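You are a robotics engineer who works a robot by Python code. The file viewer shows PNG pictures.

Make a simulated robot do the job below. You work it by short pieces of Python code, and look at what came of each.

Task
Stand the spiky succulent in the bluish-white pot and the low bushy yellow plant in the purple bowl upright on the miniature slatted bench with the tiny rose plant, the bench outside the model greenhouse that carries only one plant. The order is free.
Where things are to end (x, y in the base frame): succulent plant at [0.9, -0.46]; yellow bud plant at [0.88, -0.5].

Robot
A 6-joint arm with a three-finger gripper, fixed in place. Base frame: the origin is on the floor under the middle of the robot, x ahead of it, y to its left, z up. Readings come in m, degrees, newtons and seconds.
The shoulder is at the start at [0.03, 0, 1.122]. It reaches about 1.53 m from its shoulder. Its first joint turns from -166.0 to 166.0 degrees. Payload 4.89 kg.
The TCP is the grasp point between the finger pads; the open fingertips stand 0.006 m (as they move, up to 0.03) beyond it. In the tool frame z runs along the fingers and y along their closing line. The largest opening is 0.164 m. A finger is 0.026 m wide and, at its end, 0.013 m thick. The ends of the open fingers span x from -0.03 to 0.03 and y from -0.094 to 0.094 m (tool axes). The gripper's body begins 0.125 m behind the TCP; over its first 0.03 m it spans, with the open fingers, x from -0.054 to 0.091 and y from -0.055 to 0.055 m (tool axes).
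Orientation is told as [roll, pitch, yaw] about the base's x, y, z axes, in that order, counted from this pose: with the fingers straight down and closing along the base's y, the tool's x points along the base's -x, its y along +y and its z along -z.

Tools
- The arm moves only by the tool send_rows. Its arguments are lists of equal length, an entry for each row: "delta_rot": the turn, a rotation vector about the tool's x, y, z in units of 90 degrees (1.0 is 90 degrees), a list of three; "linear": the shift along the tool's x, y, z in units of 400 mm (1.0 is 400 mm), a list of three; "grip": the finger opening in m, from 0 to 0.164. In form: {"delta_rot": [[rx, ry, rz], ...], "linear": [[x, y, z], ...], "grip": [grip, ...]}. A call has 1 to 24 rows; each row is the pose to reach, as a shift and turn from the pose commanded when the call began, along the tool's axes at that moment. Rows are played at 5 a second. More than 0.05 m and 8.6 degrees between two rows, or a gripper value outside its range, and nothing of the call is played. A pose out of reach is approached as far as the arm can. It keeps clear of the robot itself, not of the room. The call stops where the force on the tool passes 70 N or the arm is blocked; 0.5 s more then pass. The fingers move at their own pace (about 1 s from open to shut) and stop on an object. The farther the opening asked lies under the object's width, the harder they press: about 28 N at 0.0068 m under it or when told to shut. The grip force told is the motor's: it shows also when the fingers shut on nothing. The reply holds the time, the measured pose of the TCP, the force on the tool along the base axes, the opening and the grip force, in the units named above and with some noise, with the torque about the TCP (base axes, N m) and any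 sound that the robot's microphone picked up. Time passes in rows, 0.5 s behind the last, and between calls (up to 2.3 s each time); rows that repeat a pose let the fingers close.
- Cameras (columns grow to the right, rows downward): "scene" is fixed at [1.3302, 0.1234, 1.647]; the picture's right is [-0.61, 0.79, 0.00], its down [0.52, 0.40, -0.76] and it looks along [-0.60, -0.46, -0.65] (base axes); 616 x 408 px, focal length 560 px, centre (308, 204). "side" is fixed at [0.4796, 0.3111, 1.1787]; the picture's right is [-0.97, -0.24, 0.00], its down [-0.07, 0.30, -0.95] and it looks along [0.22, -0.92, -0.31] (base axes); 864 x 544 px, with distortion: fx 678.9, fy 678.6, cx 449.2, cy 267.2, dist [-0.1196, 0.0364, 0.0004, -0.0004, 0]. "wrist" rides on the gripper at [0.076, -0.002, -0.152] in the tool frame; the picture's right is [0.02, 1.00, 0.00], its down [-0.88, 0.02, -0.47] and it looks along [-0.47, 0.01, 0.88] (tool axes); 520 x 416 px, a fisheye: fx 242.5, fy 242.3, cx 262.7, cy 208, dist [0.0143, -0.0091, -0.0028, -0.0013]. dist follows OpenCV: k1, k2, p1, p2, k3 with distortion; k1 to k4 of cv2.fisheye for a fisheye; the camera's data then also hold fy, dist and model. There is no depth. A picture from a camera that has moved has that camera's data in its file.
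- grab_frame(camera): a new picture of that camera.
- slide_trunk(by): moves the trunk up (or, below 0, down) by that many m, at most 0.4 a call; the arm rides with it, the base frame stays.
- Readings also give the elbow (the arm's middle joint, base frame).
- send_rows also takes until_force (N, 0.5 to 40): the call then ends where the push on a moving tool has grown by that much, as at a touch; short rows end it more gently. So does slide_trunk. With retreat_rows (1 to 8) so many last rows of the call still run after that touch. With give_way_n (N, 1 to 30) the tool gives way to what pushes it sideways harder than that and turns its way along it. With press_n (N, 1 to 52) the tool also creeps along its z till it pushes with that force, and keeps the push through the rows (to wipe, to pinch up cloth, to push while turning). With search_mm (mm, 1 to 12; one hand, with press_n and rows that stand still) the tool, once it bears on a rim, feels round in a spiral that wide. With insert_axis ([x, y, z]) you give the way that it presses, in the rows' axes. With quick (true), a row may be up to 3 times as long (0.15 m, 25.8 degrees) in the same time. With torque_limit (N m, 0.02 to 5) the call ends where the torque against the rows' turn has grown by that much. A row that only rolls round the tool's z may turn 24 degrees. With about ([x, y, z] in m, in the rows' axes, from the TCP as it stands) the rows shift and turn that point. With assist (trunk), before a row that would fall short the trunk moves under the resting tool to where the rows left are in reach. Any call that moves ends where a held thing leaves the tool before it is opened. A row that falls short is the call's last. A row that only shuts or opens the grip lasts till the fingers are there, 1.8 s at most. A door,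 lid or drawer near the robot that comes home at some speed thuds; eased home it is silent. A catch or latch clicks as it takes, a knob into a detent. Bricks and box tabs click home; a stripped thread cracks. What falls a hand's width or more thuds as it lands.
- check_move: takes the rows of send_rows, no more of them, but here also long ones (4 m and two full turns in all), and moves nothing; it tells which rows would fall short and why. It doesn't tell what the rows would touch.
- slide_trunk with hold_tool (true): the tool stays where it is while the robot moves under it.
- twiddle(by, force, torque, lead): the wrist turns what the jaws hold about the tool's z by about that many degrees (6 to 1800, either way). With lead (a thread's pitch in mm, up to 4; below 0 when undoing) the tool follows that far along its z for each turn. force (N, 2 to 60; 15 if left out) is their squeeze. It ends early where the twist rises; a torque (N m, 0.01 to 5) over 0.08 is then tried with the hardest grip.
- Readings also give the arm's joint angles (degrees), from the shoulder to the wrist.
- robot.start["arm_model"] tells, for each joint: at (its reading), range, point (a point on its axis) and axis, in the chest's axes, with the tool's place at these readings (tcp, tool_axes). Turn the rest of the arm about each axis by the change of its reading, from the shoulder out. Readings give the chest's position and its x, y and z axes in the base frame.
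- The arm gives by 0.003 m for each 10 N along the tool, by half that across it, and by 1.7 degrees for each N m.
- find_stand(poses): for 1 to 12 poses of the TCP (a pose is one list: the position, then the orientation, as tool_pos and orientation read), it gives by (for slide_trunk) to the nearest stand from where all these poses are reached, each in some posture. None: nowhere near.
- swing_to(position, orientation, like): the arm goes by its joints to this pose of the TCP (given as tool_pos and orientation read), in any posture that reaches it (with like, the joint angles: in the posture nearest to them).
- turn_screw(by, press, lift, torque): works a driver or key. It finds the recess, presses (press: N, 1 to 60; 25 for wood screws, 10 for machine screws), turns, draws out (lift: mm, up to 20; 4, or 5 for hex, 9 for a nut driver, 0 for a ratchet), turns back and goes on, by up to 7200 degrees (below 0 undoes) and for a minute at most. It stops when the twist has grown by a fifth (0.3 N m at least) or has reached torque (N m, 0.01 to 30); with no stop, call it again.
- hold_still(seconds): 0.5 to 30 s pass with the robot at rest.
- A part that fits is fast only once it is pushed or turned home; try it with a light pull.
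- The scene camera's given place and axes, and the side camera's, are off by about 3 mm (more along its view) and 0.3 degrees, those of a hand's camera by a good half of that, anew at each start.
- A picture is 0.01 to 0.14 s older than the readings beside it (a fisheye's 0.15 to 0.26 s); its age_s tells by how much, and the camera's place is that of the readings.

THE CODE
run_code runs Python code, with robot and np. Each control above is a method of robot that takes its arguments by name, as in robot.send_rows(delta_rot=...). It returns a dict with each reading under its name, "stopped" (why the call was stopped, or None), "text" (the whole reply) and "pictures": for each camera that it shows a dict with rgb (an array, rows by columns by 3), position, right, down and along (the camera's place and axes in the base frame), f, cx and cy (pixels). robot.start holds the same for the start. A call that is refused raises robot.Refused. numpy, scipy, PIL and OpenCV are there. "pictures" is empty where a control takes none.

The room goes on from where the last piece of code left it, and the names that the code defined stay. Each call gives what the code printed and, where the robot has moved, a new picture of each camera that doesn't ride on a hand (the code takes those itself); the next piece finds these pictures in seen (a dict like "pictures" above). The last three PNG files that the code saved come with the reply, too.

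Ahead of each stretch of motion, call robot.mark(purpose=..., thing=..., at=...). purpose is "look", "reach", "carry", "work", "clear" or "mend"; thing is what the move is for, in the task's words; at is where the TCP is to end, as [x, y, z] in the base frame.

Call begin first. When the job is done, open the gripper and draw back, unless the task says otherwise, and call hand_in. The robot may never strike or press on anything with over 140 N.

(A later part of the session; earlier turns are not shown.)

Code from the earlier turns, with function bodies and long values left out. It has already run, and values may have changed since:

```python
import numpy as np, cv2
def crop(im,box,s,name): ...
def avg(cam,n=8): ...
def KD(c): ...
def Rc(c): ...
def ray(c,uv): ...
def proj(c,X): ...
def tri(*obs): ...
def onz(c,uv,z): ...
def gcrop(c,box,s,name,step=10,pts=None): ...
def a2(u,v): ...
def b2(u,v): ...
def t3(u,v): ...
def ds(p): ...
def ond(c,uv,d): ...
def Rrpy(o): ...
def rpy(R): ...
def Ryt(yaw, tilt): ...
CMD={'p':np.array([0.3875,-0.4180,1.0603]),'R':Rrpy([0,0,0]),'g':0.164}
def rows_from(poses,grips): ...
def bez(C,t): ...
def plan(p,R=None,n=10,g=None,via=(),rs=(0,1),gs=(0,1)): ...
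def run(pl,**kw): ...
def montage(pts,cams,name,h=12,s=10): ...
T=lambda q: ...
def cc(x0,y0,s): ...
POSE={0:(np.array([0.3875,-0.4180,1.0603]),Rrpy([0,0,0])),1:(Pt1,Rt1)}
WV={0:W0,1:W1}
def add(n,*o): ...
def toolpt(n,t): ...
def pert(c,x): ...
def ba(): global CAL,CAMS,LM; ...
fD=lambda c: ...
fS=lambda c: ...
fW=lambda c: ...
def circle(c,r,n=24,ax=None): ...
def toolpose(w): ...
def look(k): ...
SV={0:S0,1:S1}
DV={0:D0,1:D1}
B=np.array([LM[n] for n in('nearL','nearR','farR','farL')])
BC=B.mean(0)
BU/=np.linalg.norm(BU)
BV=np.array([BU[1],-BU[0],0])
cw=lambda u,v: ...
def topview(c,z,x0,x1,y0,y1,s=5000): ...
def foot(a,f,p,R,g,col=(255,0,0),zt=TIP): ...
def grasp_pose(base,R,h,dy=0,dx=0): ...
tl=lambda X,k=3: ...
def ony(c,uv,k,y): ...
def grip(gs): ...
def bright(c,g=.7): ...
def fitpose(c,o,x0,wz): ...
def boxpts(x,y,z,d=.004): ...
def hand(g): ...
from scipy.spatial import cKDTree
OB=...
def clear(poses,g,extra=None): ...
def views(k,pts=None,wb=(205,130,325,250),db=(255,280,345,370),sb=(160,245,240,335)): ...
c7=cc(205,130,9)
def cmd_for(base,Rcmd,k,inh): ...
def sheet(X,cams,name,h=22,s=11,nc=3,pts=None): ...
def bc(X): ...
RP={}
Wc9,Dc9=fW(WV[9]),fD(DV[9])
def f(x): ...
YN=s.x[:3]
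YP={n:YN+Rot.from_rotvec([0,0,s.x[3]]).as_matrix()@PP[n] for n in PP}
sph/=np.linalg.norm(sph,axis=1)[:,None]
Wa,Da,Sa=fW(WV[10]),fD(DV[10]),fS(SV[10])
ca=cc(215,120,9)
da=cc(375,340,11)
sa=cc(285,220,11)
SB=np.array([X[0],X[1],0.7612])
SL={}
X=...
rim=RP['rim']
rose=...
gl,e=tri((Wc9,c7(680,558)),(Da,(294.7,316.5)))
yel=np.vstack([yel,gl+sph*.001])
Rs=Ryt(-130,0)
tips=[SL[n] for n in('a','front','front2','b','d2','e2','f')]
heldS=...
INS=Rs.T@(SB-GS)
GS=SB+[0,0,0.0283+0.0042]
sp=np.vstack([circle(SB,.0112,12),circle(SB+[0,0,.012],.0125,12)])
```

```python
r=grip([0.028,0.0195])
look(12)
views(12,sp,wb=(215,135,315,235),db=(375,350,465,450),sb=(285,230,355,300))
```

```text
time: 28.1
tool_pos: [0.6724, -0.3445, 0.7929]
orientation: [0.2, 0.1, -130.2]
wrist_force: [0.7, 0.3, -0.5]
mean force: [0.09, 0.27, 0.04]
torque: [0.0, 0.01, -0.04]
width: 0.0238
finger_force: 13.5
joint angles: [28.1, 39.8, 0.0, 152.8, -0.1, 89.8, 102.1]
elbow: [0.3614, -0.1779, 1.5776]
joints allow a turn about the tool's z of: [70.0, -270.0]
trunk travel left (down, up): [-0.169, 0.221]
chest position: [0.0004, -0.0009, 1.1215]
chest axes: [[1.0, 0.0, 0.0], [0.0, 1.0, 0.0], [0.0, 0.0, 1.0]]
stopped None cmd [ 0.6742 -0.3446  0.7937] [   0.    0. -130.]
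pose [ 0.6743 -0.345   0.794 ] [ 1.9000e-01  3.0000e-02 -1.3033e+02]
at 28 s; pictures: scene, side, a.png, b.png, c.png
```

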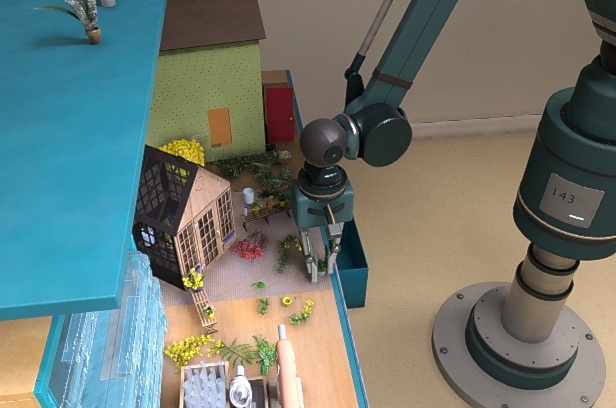

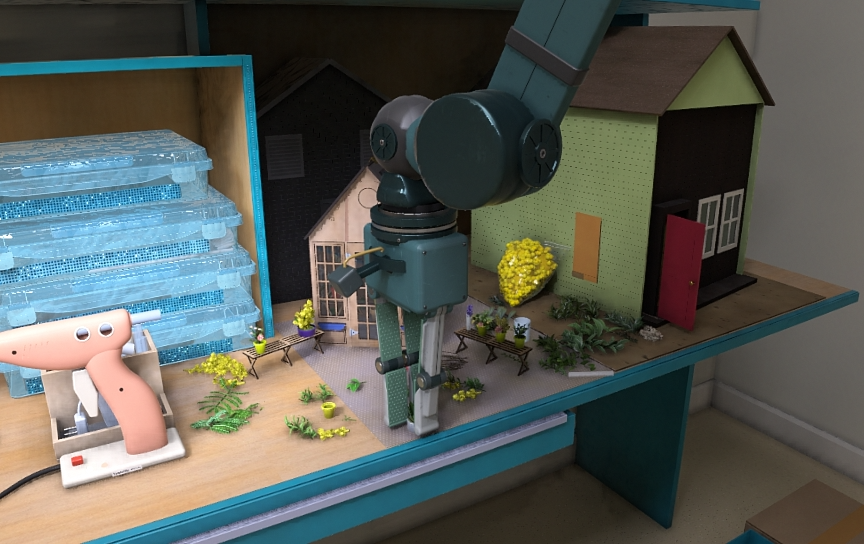

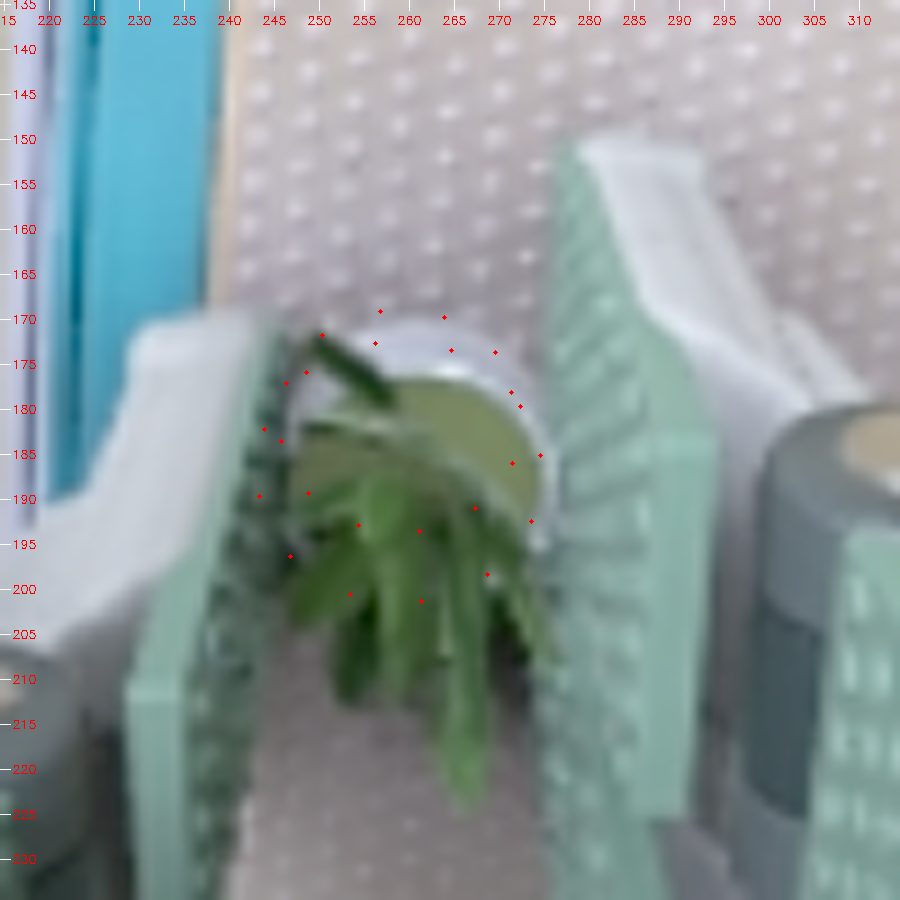

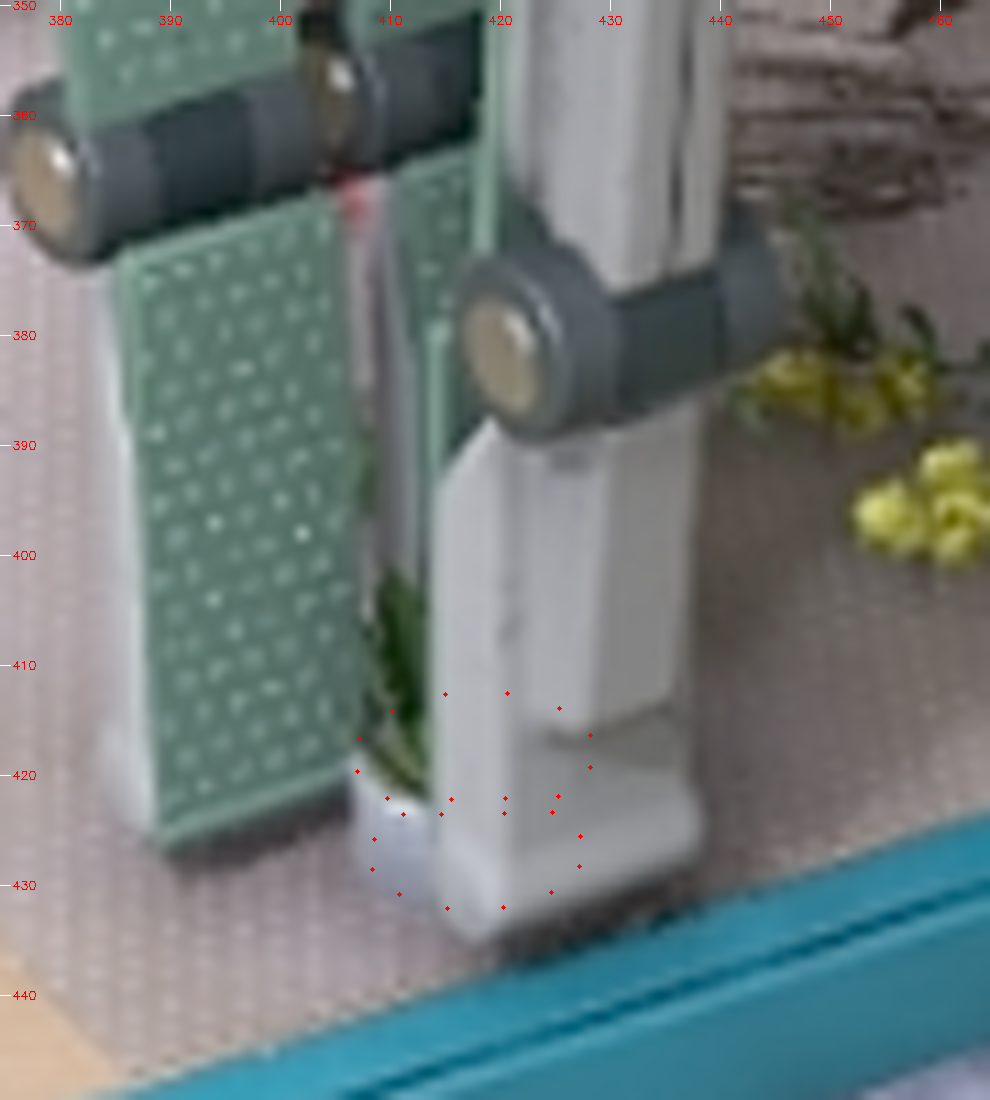

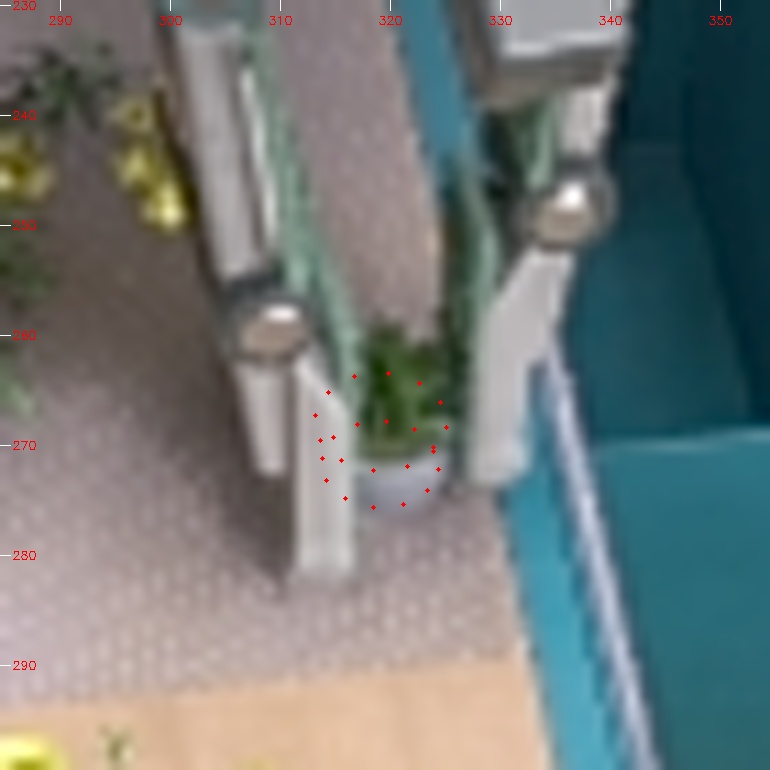

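```python
INS=np.array([-0.0004,0.0007,0.0322])
Rq=Ryt(-117,0);ST=BC+BU*(-0.0065);pq=ST-Rq@INS
hov=pq+[0,0,0.042]
pl=plan(hov,Rq,n=17,via=[CMD['p']+[0,0,0.085],hov+BV*0.05+[0,0,0.025]],rs=(.1,.8))
cl=clear(pl[0],.024,heldS);print(cl)
assert min(v[0] for v in cl.values())>0.008
robot.mark(purpose='carry',thing='spiky succulent in the bluish-white pot',at=pq.tolist())
r=run(pl)
look(13)
b13=POSE[13][0]+POSE[13][1]@INS;print(b13,bc(b13))
views(13,np.vstack([B,circle(b13,.0112,12)]),wb=(205,105,325,235),db=(235,265,335,365),sb=(165,250,240,335))
```

```text
{'roof': (0.0307, 'fingers', 16), 'wall': (0.0399, 'fingers', 15), 'cont': (0.0122, 'body', 16), 'rose': (0.0144, 'fingers', 16), 'glue': (0.144, 'cam', 10), 'shelf': (0.0438, 'flange', 11), 'bench': (0.0472, 'fingers', 16), 'yellow': (0.0132, 'fingers', 12)}
time: 31.7
tool_pos: [0.9013, -0.454, 0.8685]
orientation: [0.0, -0.1, -116.8]
wrist_force: [1.2, -1.0, 0.0]
torque: [0.01, 0.09, -0.02]
width: 0.0238
finger_force: 13.4
joint angles: [27.6, 49.8, 0.0, 128.3, -0.1, 90.0, 89.3]
elbow: [0.4334, -0.21, 1.5049]
joints allow a turn about the tool's z of: [80.0, -260.0]
trunk travel left (down, up): [-0.169, 0.221]
chest position: [0.0005, -0.0009, 1.1215]
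chest axes: [[1.0, 0.0, -0.0001], [0.0, 1.0, 0.0], [0.0001, 0.0, 1.0]]
stopped None cmd [ 0.9006 -0.4549  0.8681] [   0.    0. -117.]
pose [ 0.9009 -0.454   0.8687] [-1.0000e-02 -2.0000e-02 -1.1685e+02]
[ 0.90133308 -0.45468437  0.83653225] [-0.0075  0.0002  0.0427]
at 32 s; pictures: scene, side, a.png, b.png, c.png
```

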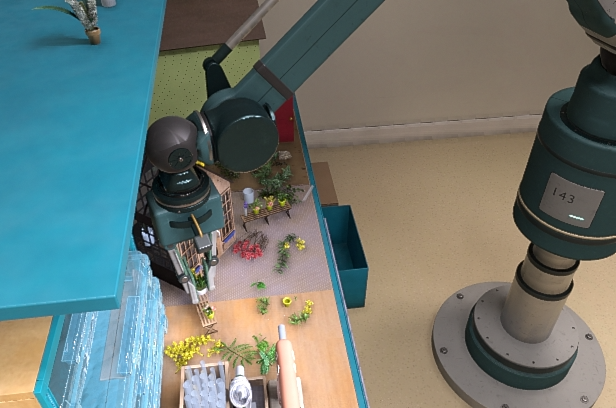

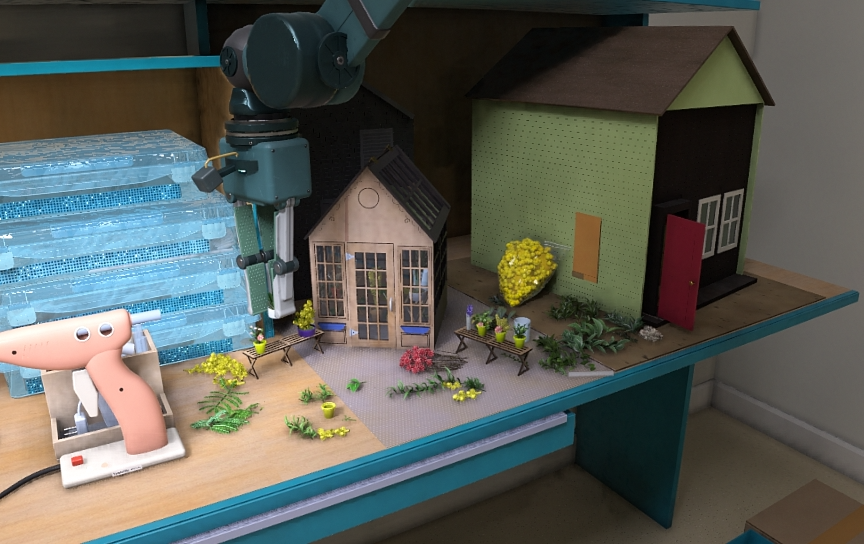

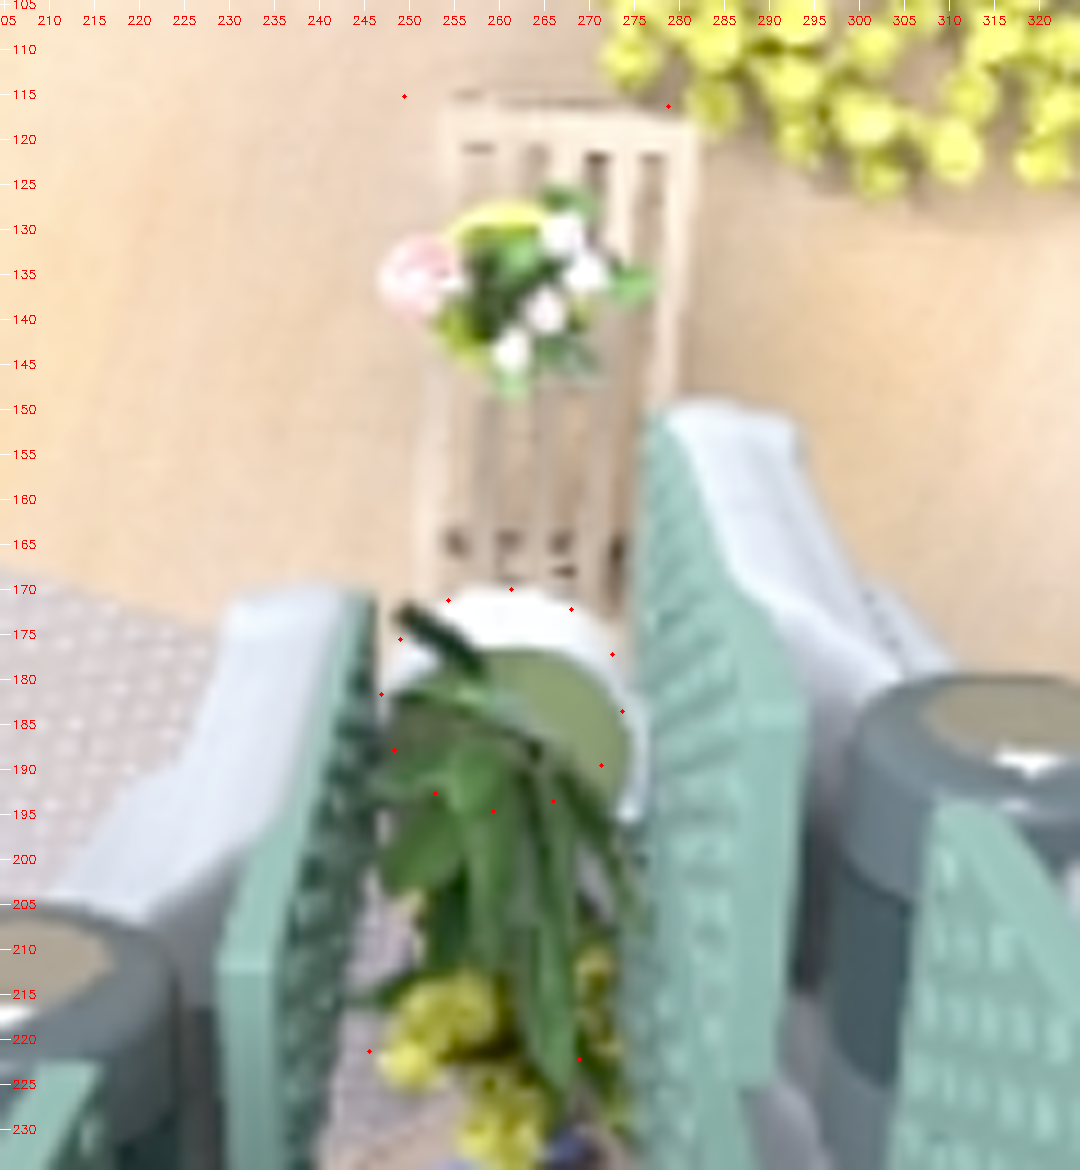

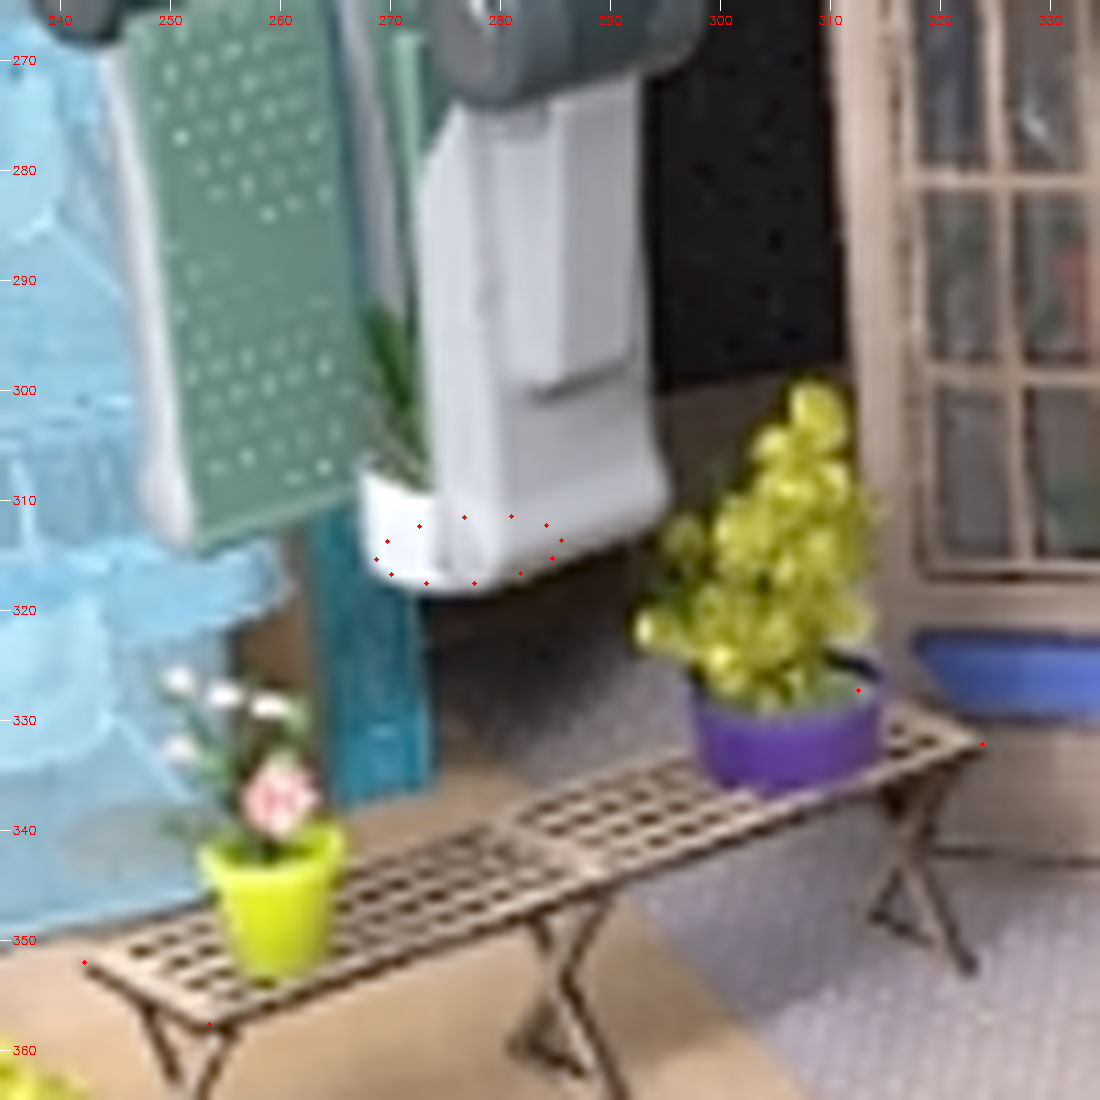

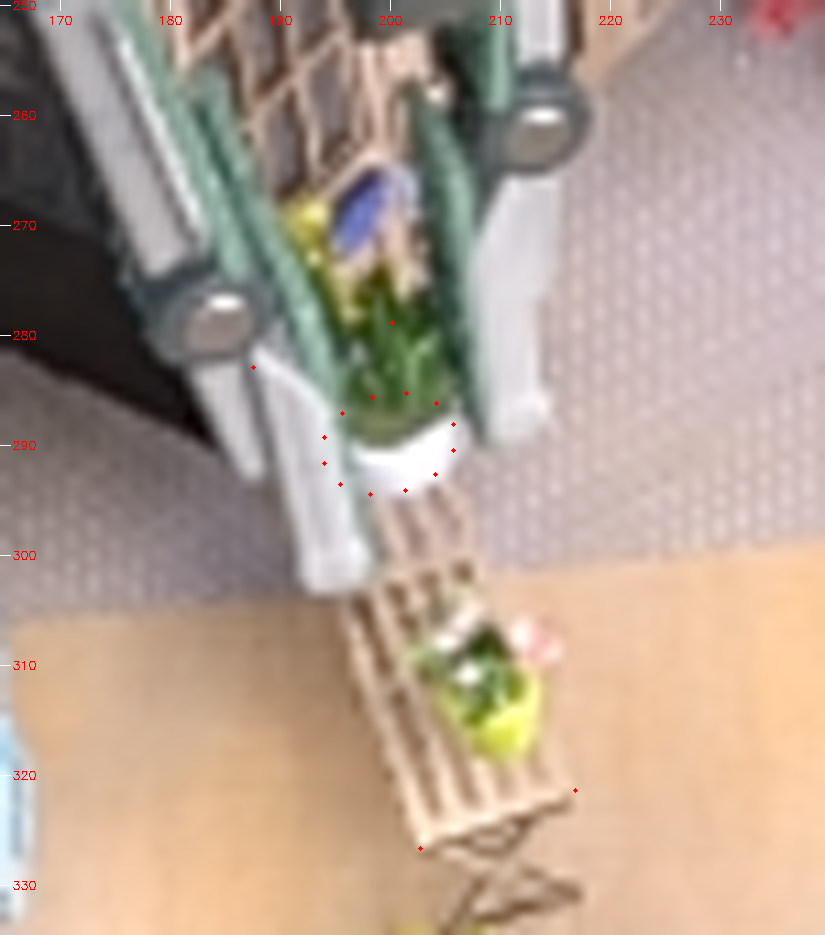

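```python
pq=np.array([*(CMD['p']-BV*0.0025+BU*0.0015)[:2],0.8255])
robot.mark(purpose='carry',thing='spiky succulent in the bluish-white pot',at=pq.tolist())
r=run(plan(pq+[0,0,0.026],Rq,n=4))
look(14)
b14=POSE[14][0]+POSE[14][1]@INS;print(b14,bc(b14))
views(14,np.vstack([B,circle(b14,.0112,12),gl,YP['yel front'],YP['yel left'],YP['yel right low'],RP['leafB'],RP['leafC']]),wb=(205,115,325,245),db=(235,265,335,365),sb=(165,250,240,335))
gcrop(fW(WV[14]),(205,115,325,245),9,'a.png',5)
```

```text
time: 32.9
tool_pos: [0.9, -0.4577, 0.852]
orientation: [0.1, -0.1, -116.8]
wrist_force: [-0.3, -0.3, 0.2]
torque: [0.03, 0.01, 0.0]
width: 0.0238
finger_force: 13.5
joint angles: [27.7, 50.9, 0.0, 129.4, -0.1, 89.9, 89.1]
elbow: [0.4384, -0.213, 1.4944]
joints allow a turn about the tool's z of: [80.0, -260.0]
trunk travel left (down, up): [-0.169, 0.221]
chest position: [0.0004, -0.001, 1.1215]
chest axes: [[1.0, 0.0, 0.0], [0.0, 1.0, 0.0001], [0.0, -0.0001, 1.0]]
stopped None cmd [ 0.902  -0.4574  0.8515] [   0.    0. -117.]
pose [ 0.9025 -0.4575  0.8513] [ 9.0000e-02 -7.0000e-02 -1.1693e+02]
[ 0.90294048 -0.45821865  0.81910254] [-0.0051 -0.003   0.0252]
at 33 s; pictures: scene, side, b.png, c.png, a.png
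```

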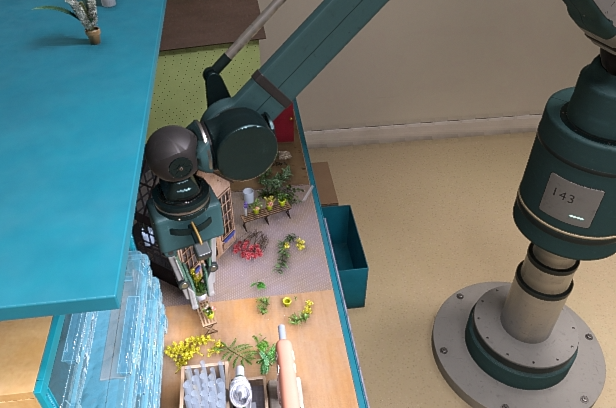

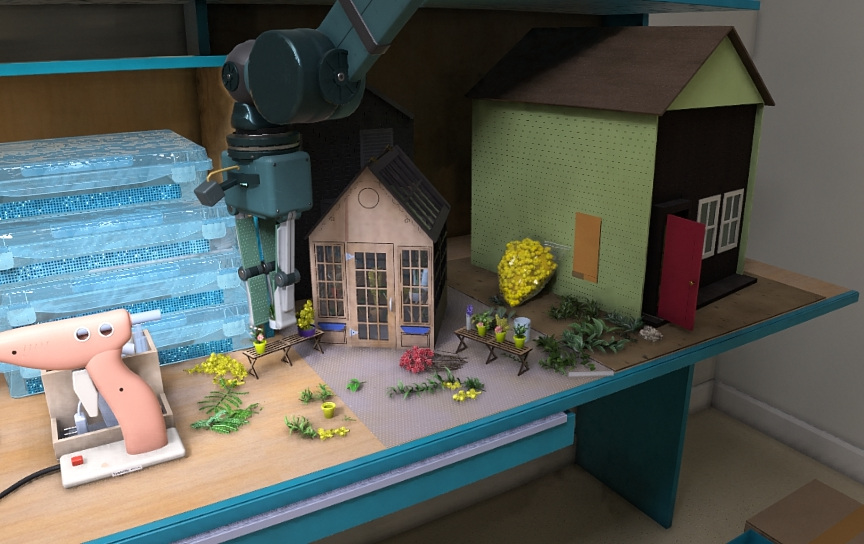

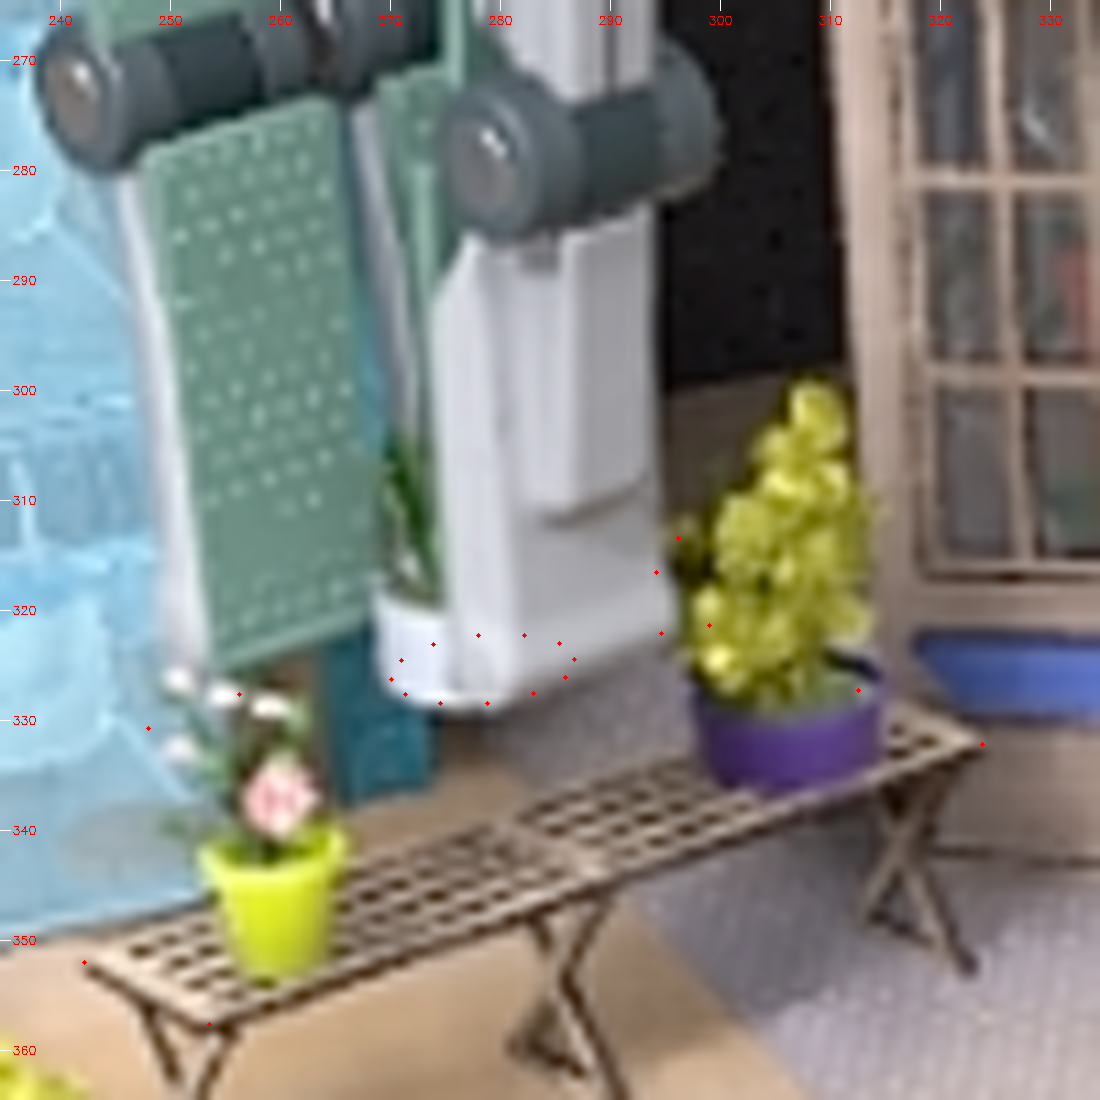

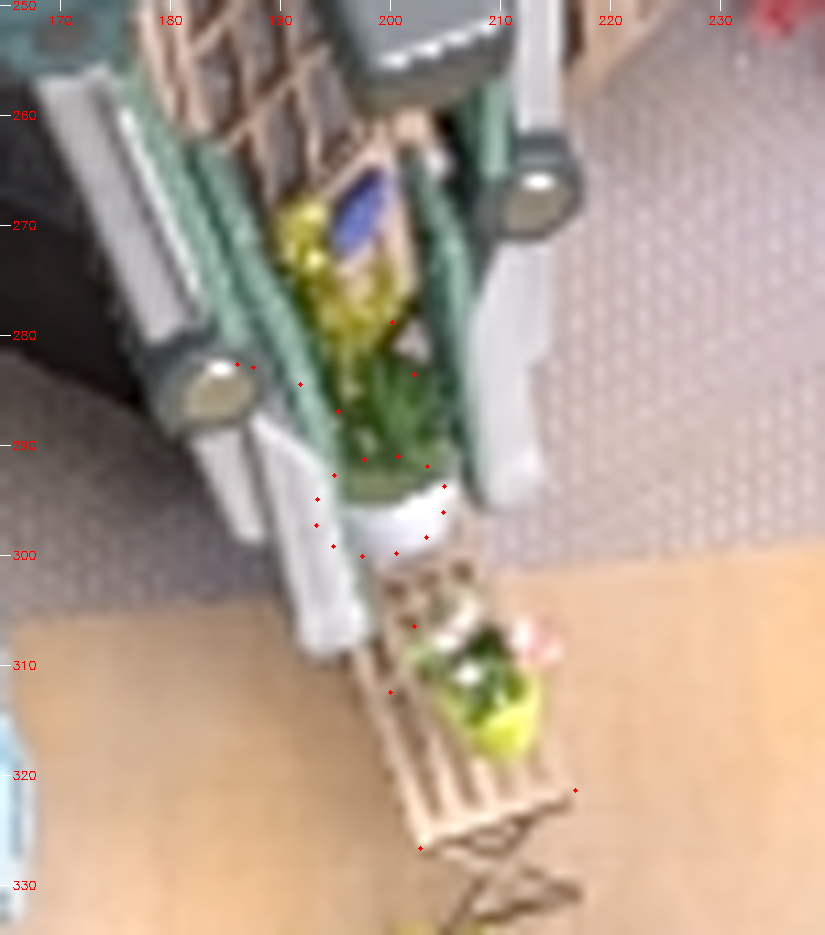

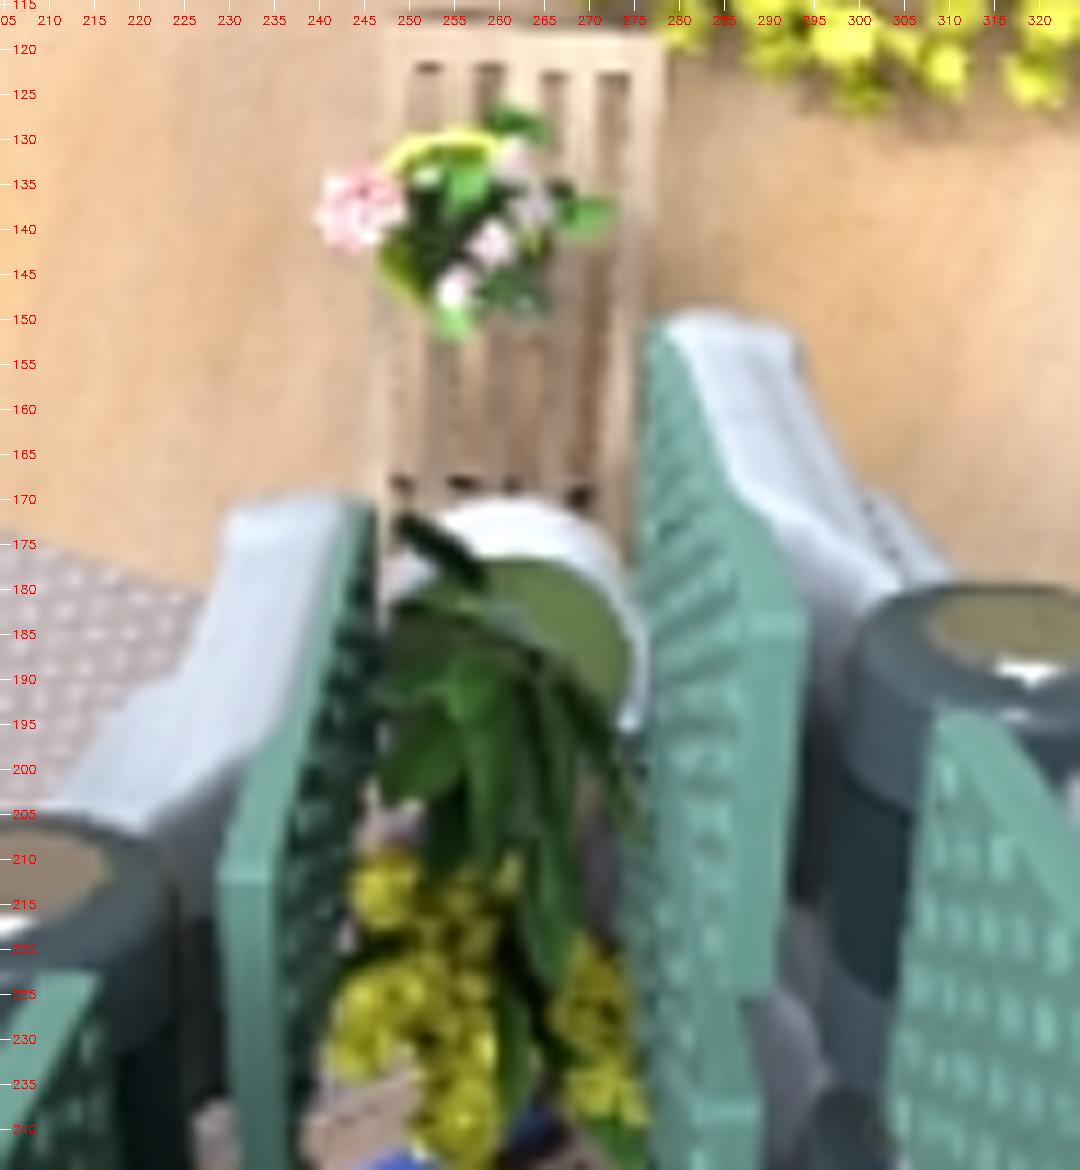

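```python
pq=np.array([*(CMD['p']+BV*0.001-BU*0.0003)[:2],0.8257])
poses,gr=plan(pq+[0,0,0.0025],Rq,n=8)
poses=poses[:-1]+[(pq+[0,0,dz],Rq) for dz in(0.0022,0.0014,0.0007,0.0001,-0.0004)]
robot.mark(purpose='carry',thing='spiky succulent in the bluish-white pot',at=pq.tolist())
r=run((poses,[CMD['g']]*len(poses)),until_force=1.5)
look(15)
b15=POSE[15][0]+POSE[15][1]@INS;print(b15,bc(b15))
views(15,np.vstack([B,circle(ST,.0112,12)]),wb=(205,115,325,245),db=(235,275,335,375),sb=(165,250,240,335))
gcrop(fW(WV[15]),(205,115,325,245),9,'a.png',5)
```

```text
time: 35.7
tool_pos: [0.9017, -0.4561, 0.8262]
orientation: [0.1, -0.1, -116.8]
wrist_force: [0.0, 0.1, 0.0]
torque: [-0.01, -0.01, -0.01]
width: 0.0238
finger_force: 13.0
joint angles: [27.6, 52.5, 0.0, 131.0, -0.1, 89.9, 89.2]
elbow: [0.4469, -0.2218, 1.4839]
joints allow a turn about the tool's z of: [80.0, -260.0]
trunk travel left (down, up): [-0.169, 0.221]
chest position: [0.0004, -0.0009, 1.1215]
chest axes: [[1.0, 0.0, 0.0], [0.0, 1.0, 0.0], [0.0, 0.0, 1.0]]
stopped in row 11: the force on the tool changed by as much as was asked; the commanded pose now lies on the row's line, as far along as the tool got
stopped stopped in row 11: the force on the tool changed by as much as was asked; the commanded pose now lies on the row's line, as far along as the tool got cmd [ 0.9017 -0.4561  0.8262] [ 1.000e-01 -1.000e-01 -1.168e+02]
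pose [ 0.9014 -0.4566  0.8268] [ 3.0000e-02 -1.0000e-01 -1.1695e+02]
[ 0.90182572 -0.45731458  0.79463851] [-0.0054 -0.0015  0.0008]
at 36 s; pictures: scene, side, b.png, c.png, a.png
```

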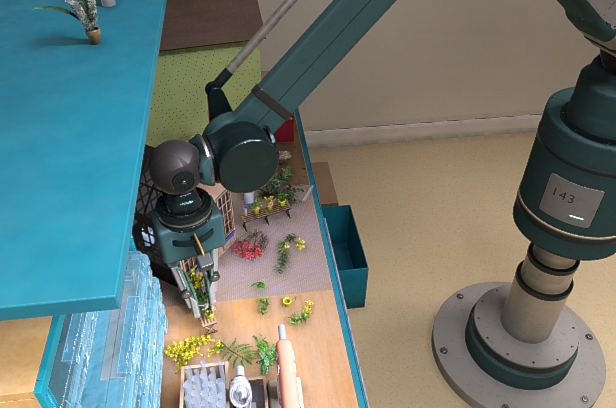

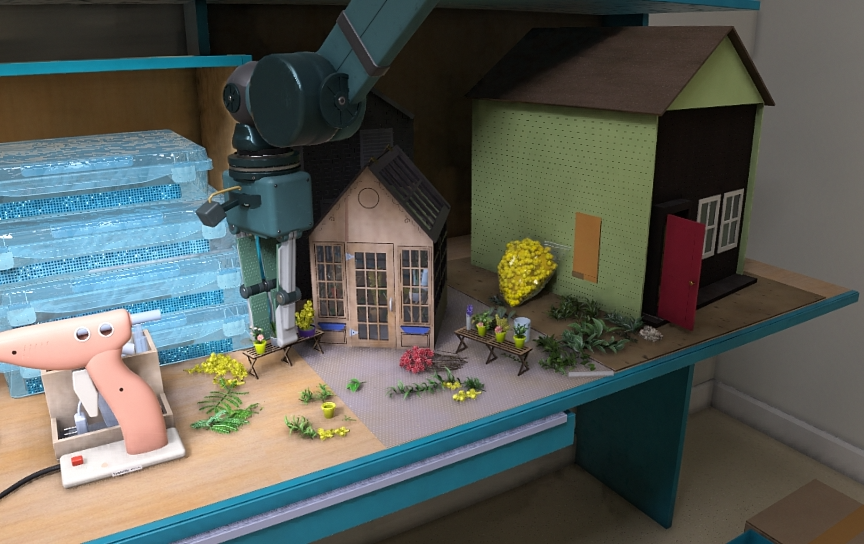

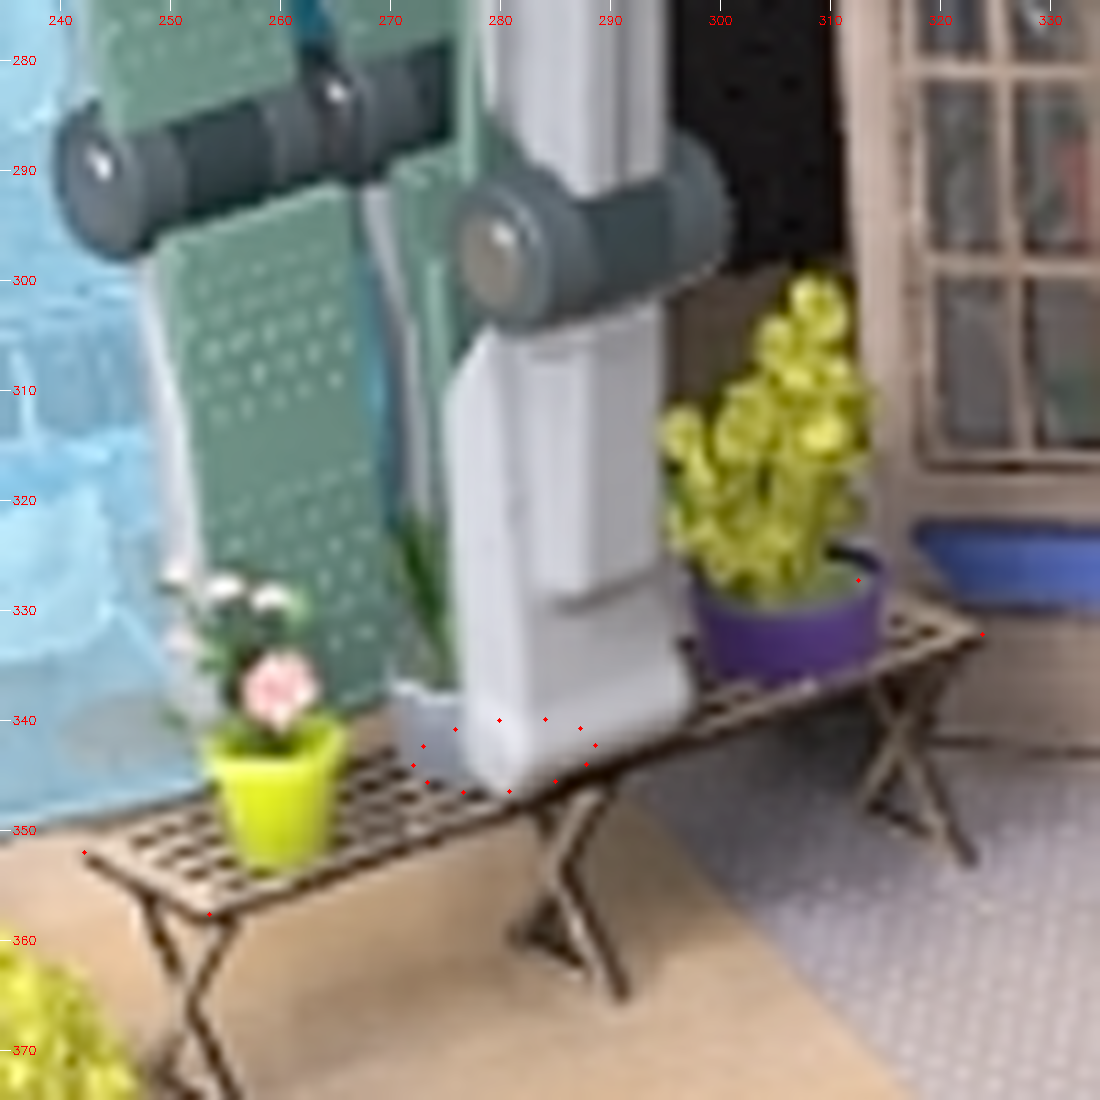

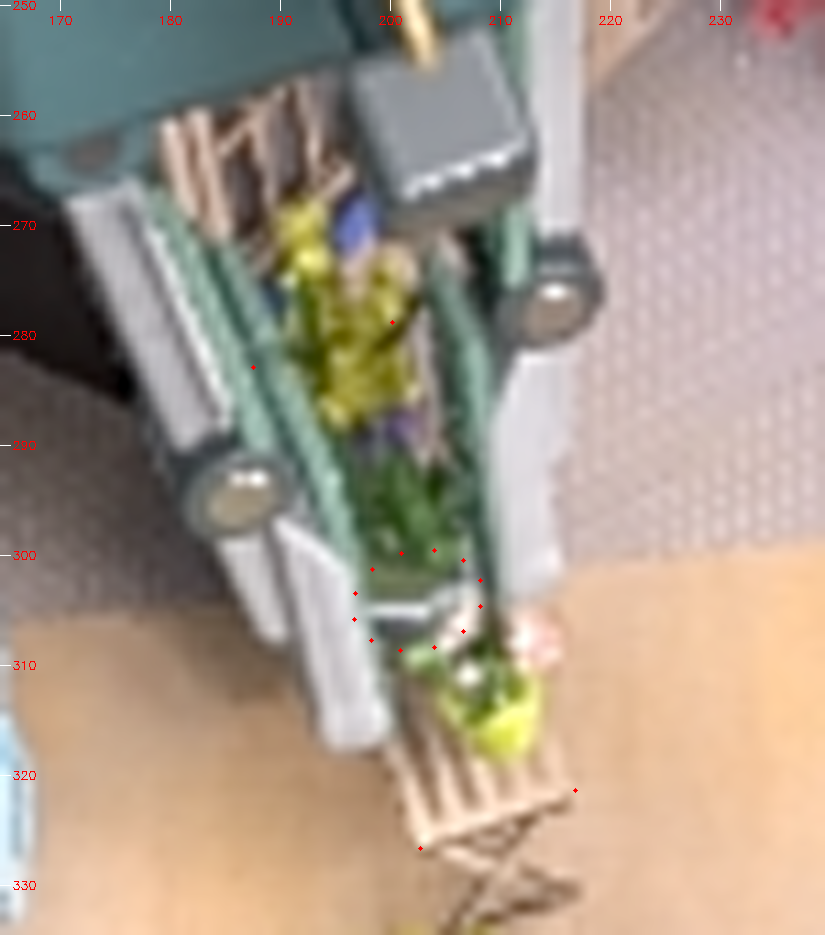

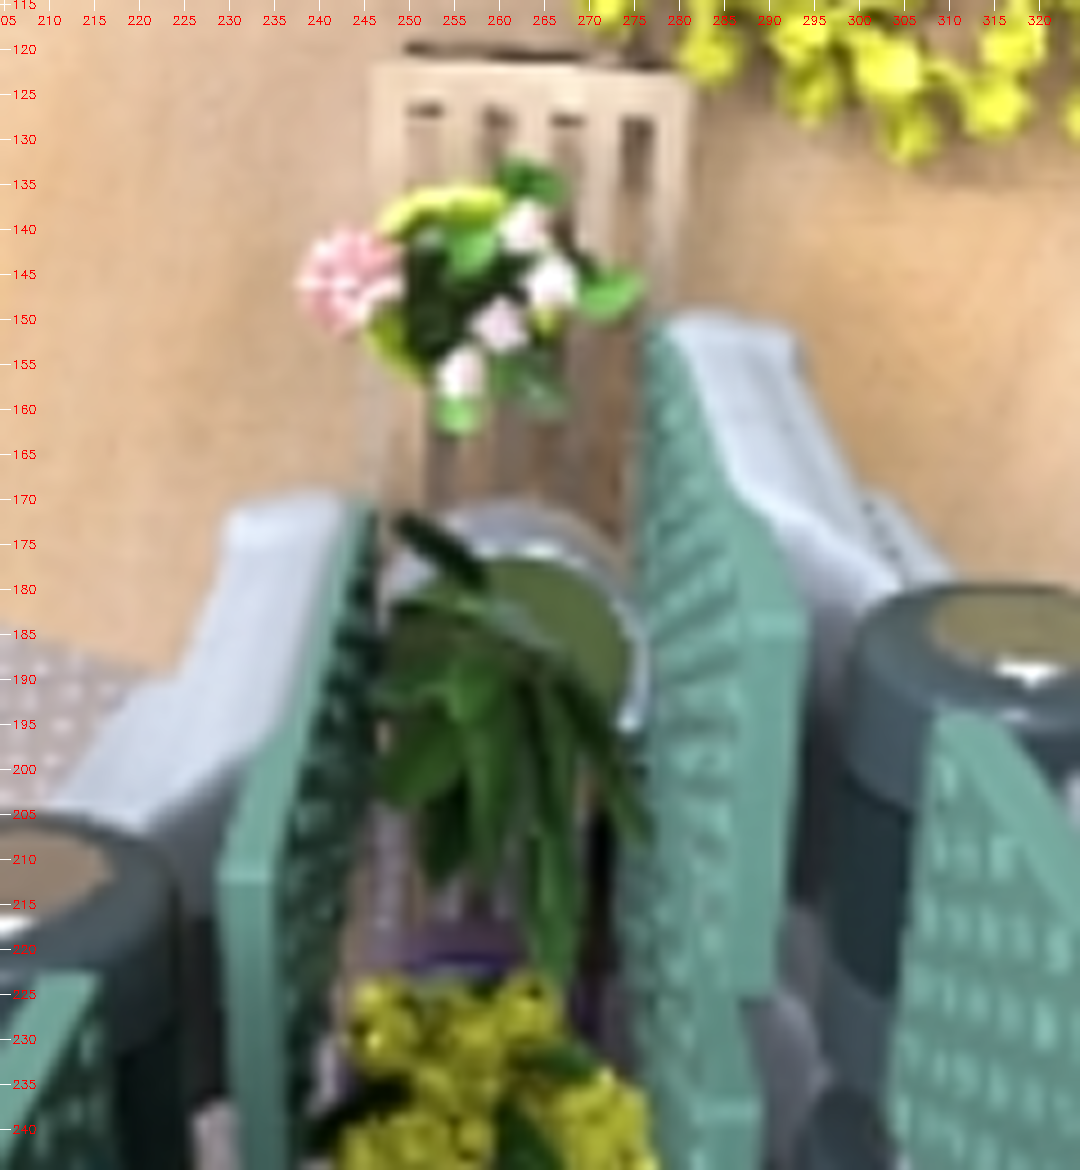

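```python
CMD.update(p=np.array([pq[0],pq[1],0.8265]),R=Rq)
robot.mark(purpose='clear',thing='spiky succulent in the bluish-white pot',at=CMD['p'].tolist())
r=grip([0.0235,0.028,0.036])
look(16)
views(16,None,wb=(205,115,325,245),db=(235,275,335,375),sb=(165,250,240,335))
gcrop(fW(WV[16]),(205,115,325,245),9,'a.png',5)
OB['succ']=cKDTree(CMD['p']+heldS@Rq.T)
end=np.array([0.70,-0.33,0.97])
pl=plan(end,Rq,n=16,via=[CMD['p']+[0,0,0.06],CMD['p']+[0,0,0.085],CMD['p']+[0,0,0.09],CMD['p']+BV*0.03+[0,0,0.09]])
print(clear(pl[0],.036))
for p,R in pl[0]:
    c=clear([(p,R)],.036);print(p.round(4),c['succ'][0],c['shelf'][0])
```

```text
time: 37.2
tool_pos: [0.9017, -0.4561, 0.8262]
orientation: [0.1, -0.1, -116.8]
wrist_force: [-0.5, 0.1, 0.2]
mean force: [-0.03, 0.03, -0.07]
torque: [0.01, 0.02, 0.02]
width: 0.0361
finger_force: 0.1
joint angles: [27.6, 52.5, 0.0, 131.0, -0.1, 89.9, 89.2]
elbow: [0.4469, -0.2218, 1.4839]
joints allow a turn about the tool's z of: [80.0, -260.0]
trunk travel left (down, up): [-0.169, 0.221]
chest position: [0.0004, -0.0009, 1.1215]
chest axes: [[1.0, 0.0, 0.0], [0.0, 1.0, 0.0], [0.0, 0.0, 1.0]]
stopped None cmd [ 0.9013 -0.4567  0.8265] [   0.    0. -117.]
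pose [ 0.9014 -0.4566  0.8268] [ 4.0000e-02 -1.0000e-01 -1.1695e+02]
{'roof': (0.0205, 'sidebox', 0), 'wall': (0.0282, 'sidebox', 0), 'cont': (0.0107, 'body', 0), 'rose': (0.0088, 'fingers', 0), 'glue': (0.1308, 'cam', 0), 'shelf': (0.0043, 'flange', 8), 'bench': (0.0093, 'fingers', 0), 'yellow': (0.0069, 'fingers', 0), 'succ': (0.0056, 'fingers', 0)}
[ 0.9013 -0.4567  0.8294] 0.0056 0.0907
[ 0.9013 -0.4567  0.8374] 0.0056 0.0826
[ 0.9013 -0.4567  0.8494] 0.0056 0.0706
[ 0.9012 -0.4567  0.8634] 0.0089 0.0566
[ 0.9009 -0.4565  0.8776] 0.0113 0.0425
[ 0.8999 -0.4559  0.8903] 0.0218 0.0297
[ 0.8971 -0.4542  0.9008] 0.0326 0.0193
[ 0.8909 -0.4505  0.9091] 0.0401 0.011
[ 0.8792 -0.4433  0.9161] 0.0445 0.0043
[ 0.8603 -0.4315  0.9231] 0.052 0.0154
[ 0.8333 -0.4147  0.9311] 0.0712 0.0461
[ 0.7999 -0.3936  0.9406] 0.1043 0.0845
[ 0.7639 -0.3708  0.9509] 0.1444 0.1261
[ 0.7312 -0.35    0.9606] 0.1823 0.1639
[ 0.7083 -0.3353  0.9675] 0.2095 0.1905
[ 0.7  -0.33  0.97] 0.2193 0.2001
at 37 s; pictures: scene, side, b.png, c.png, a.png
```

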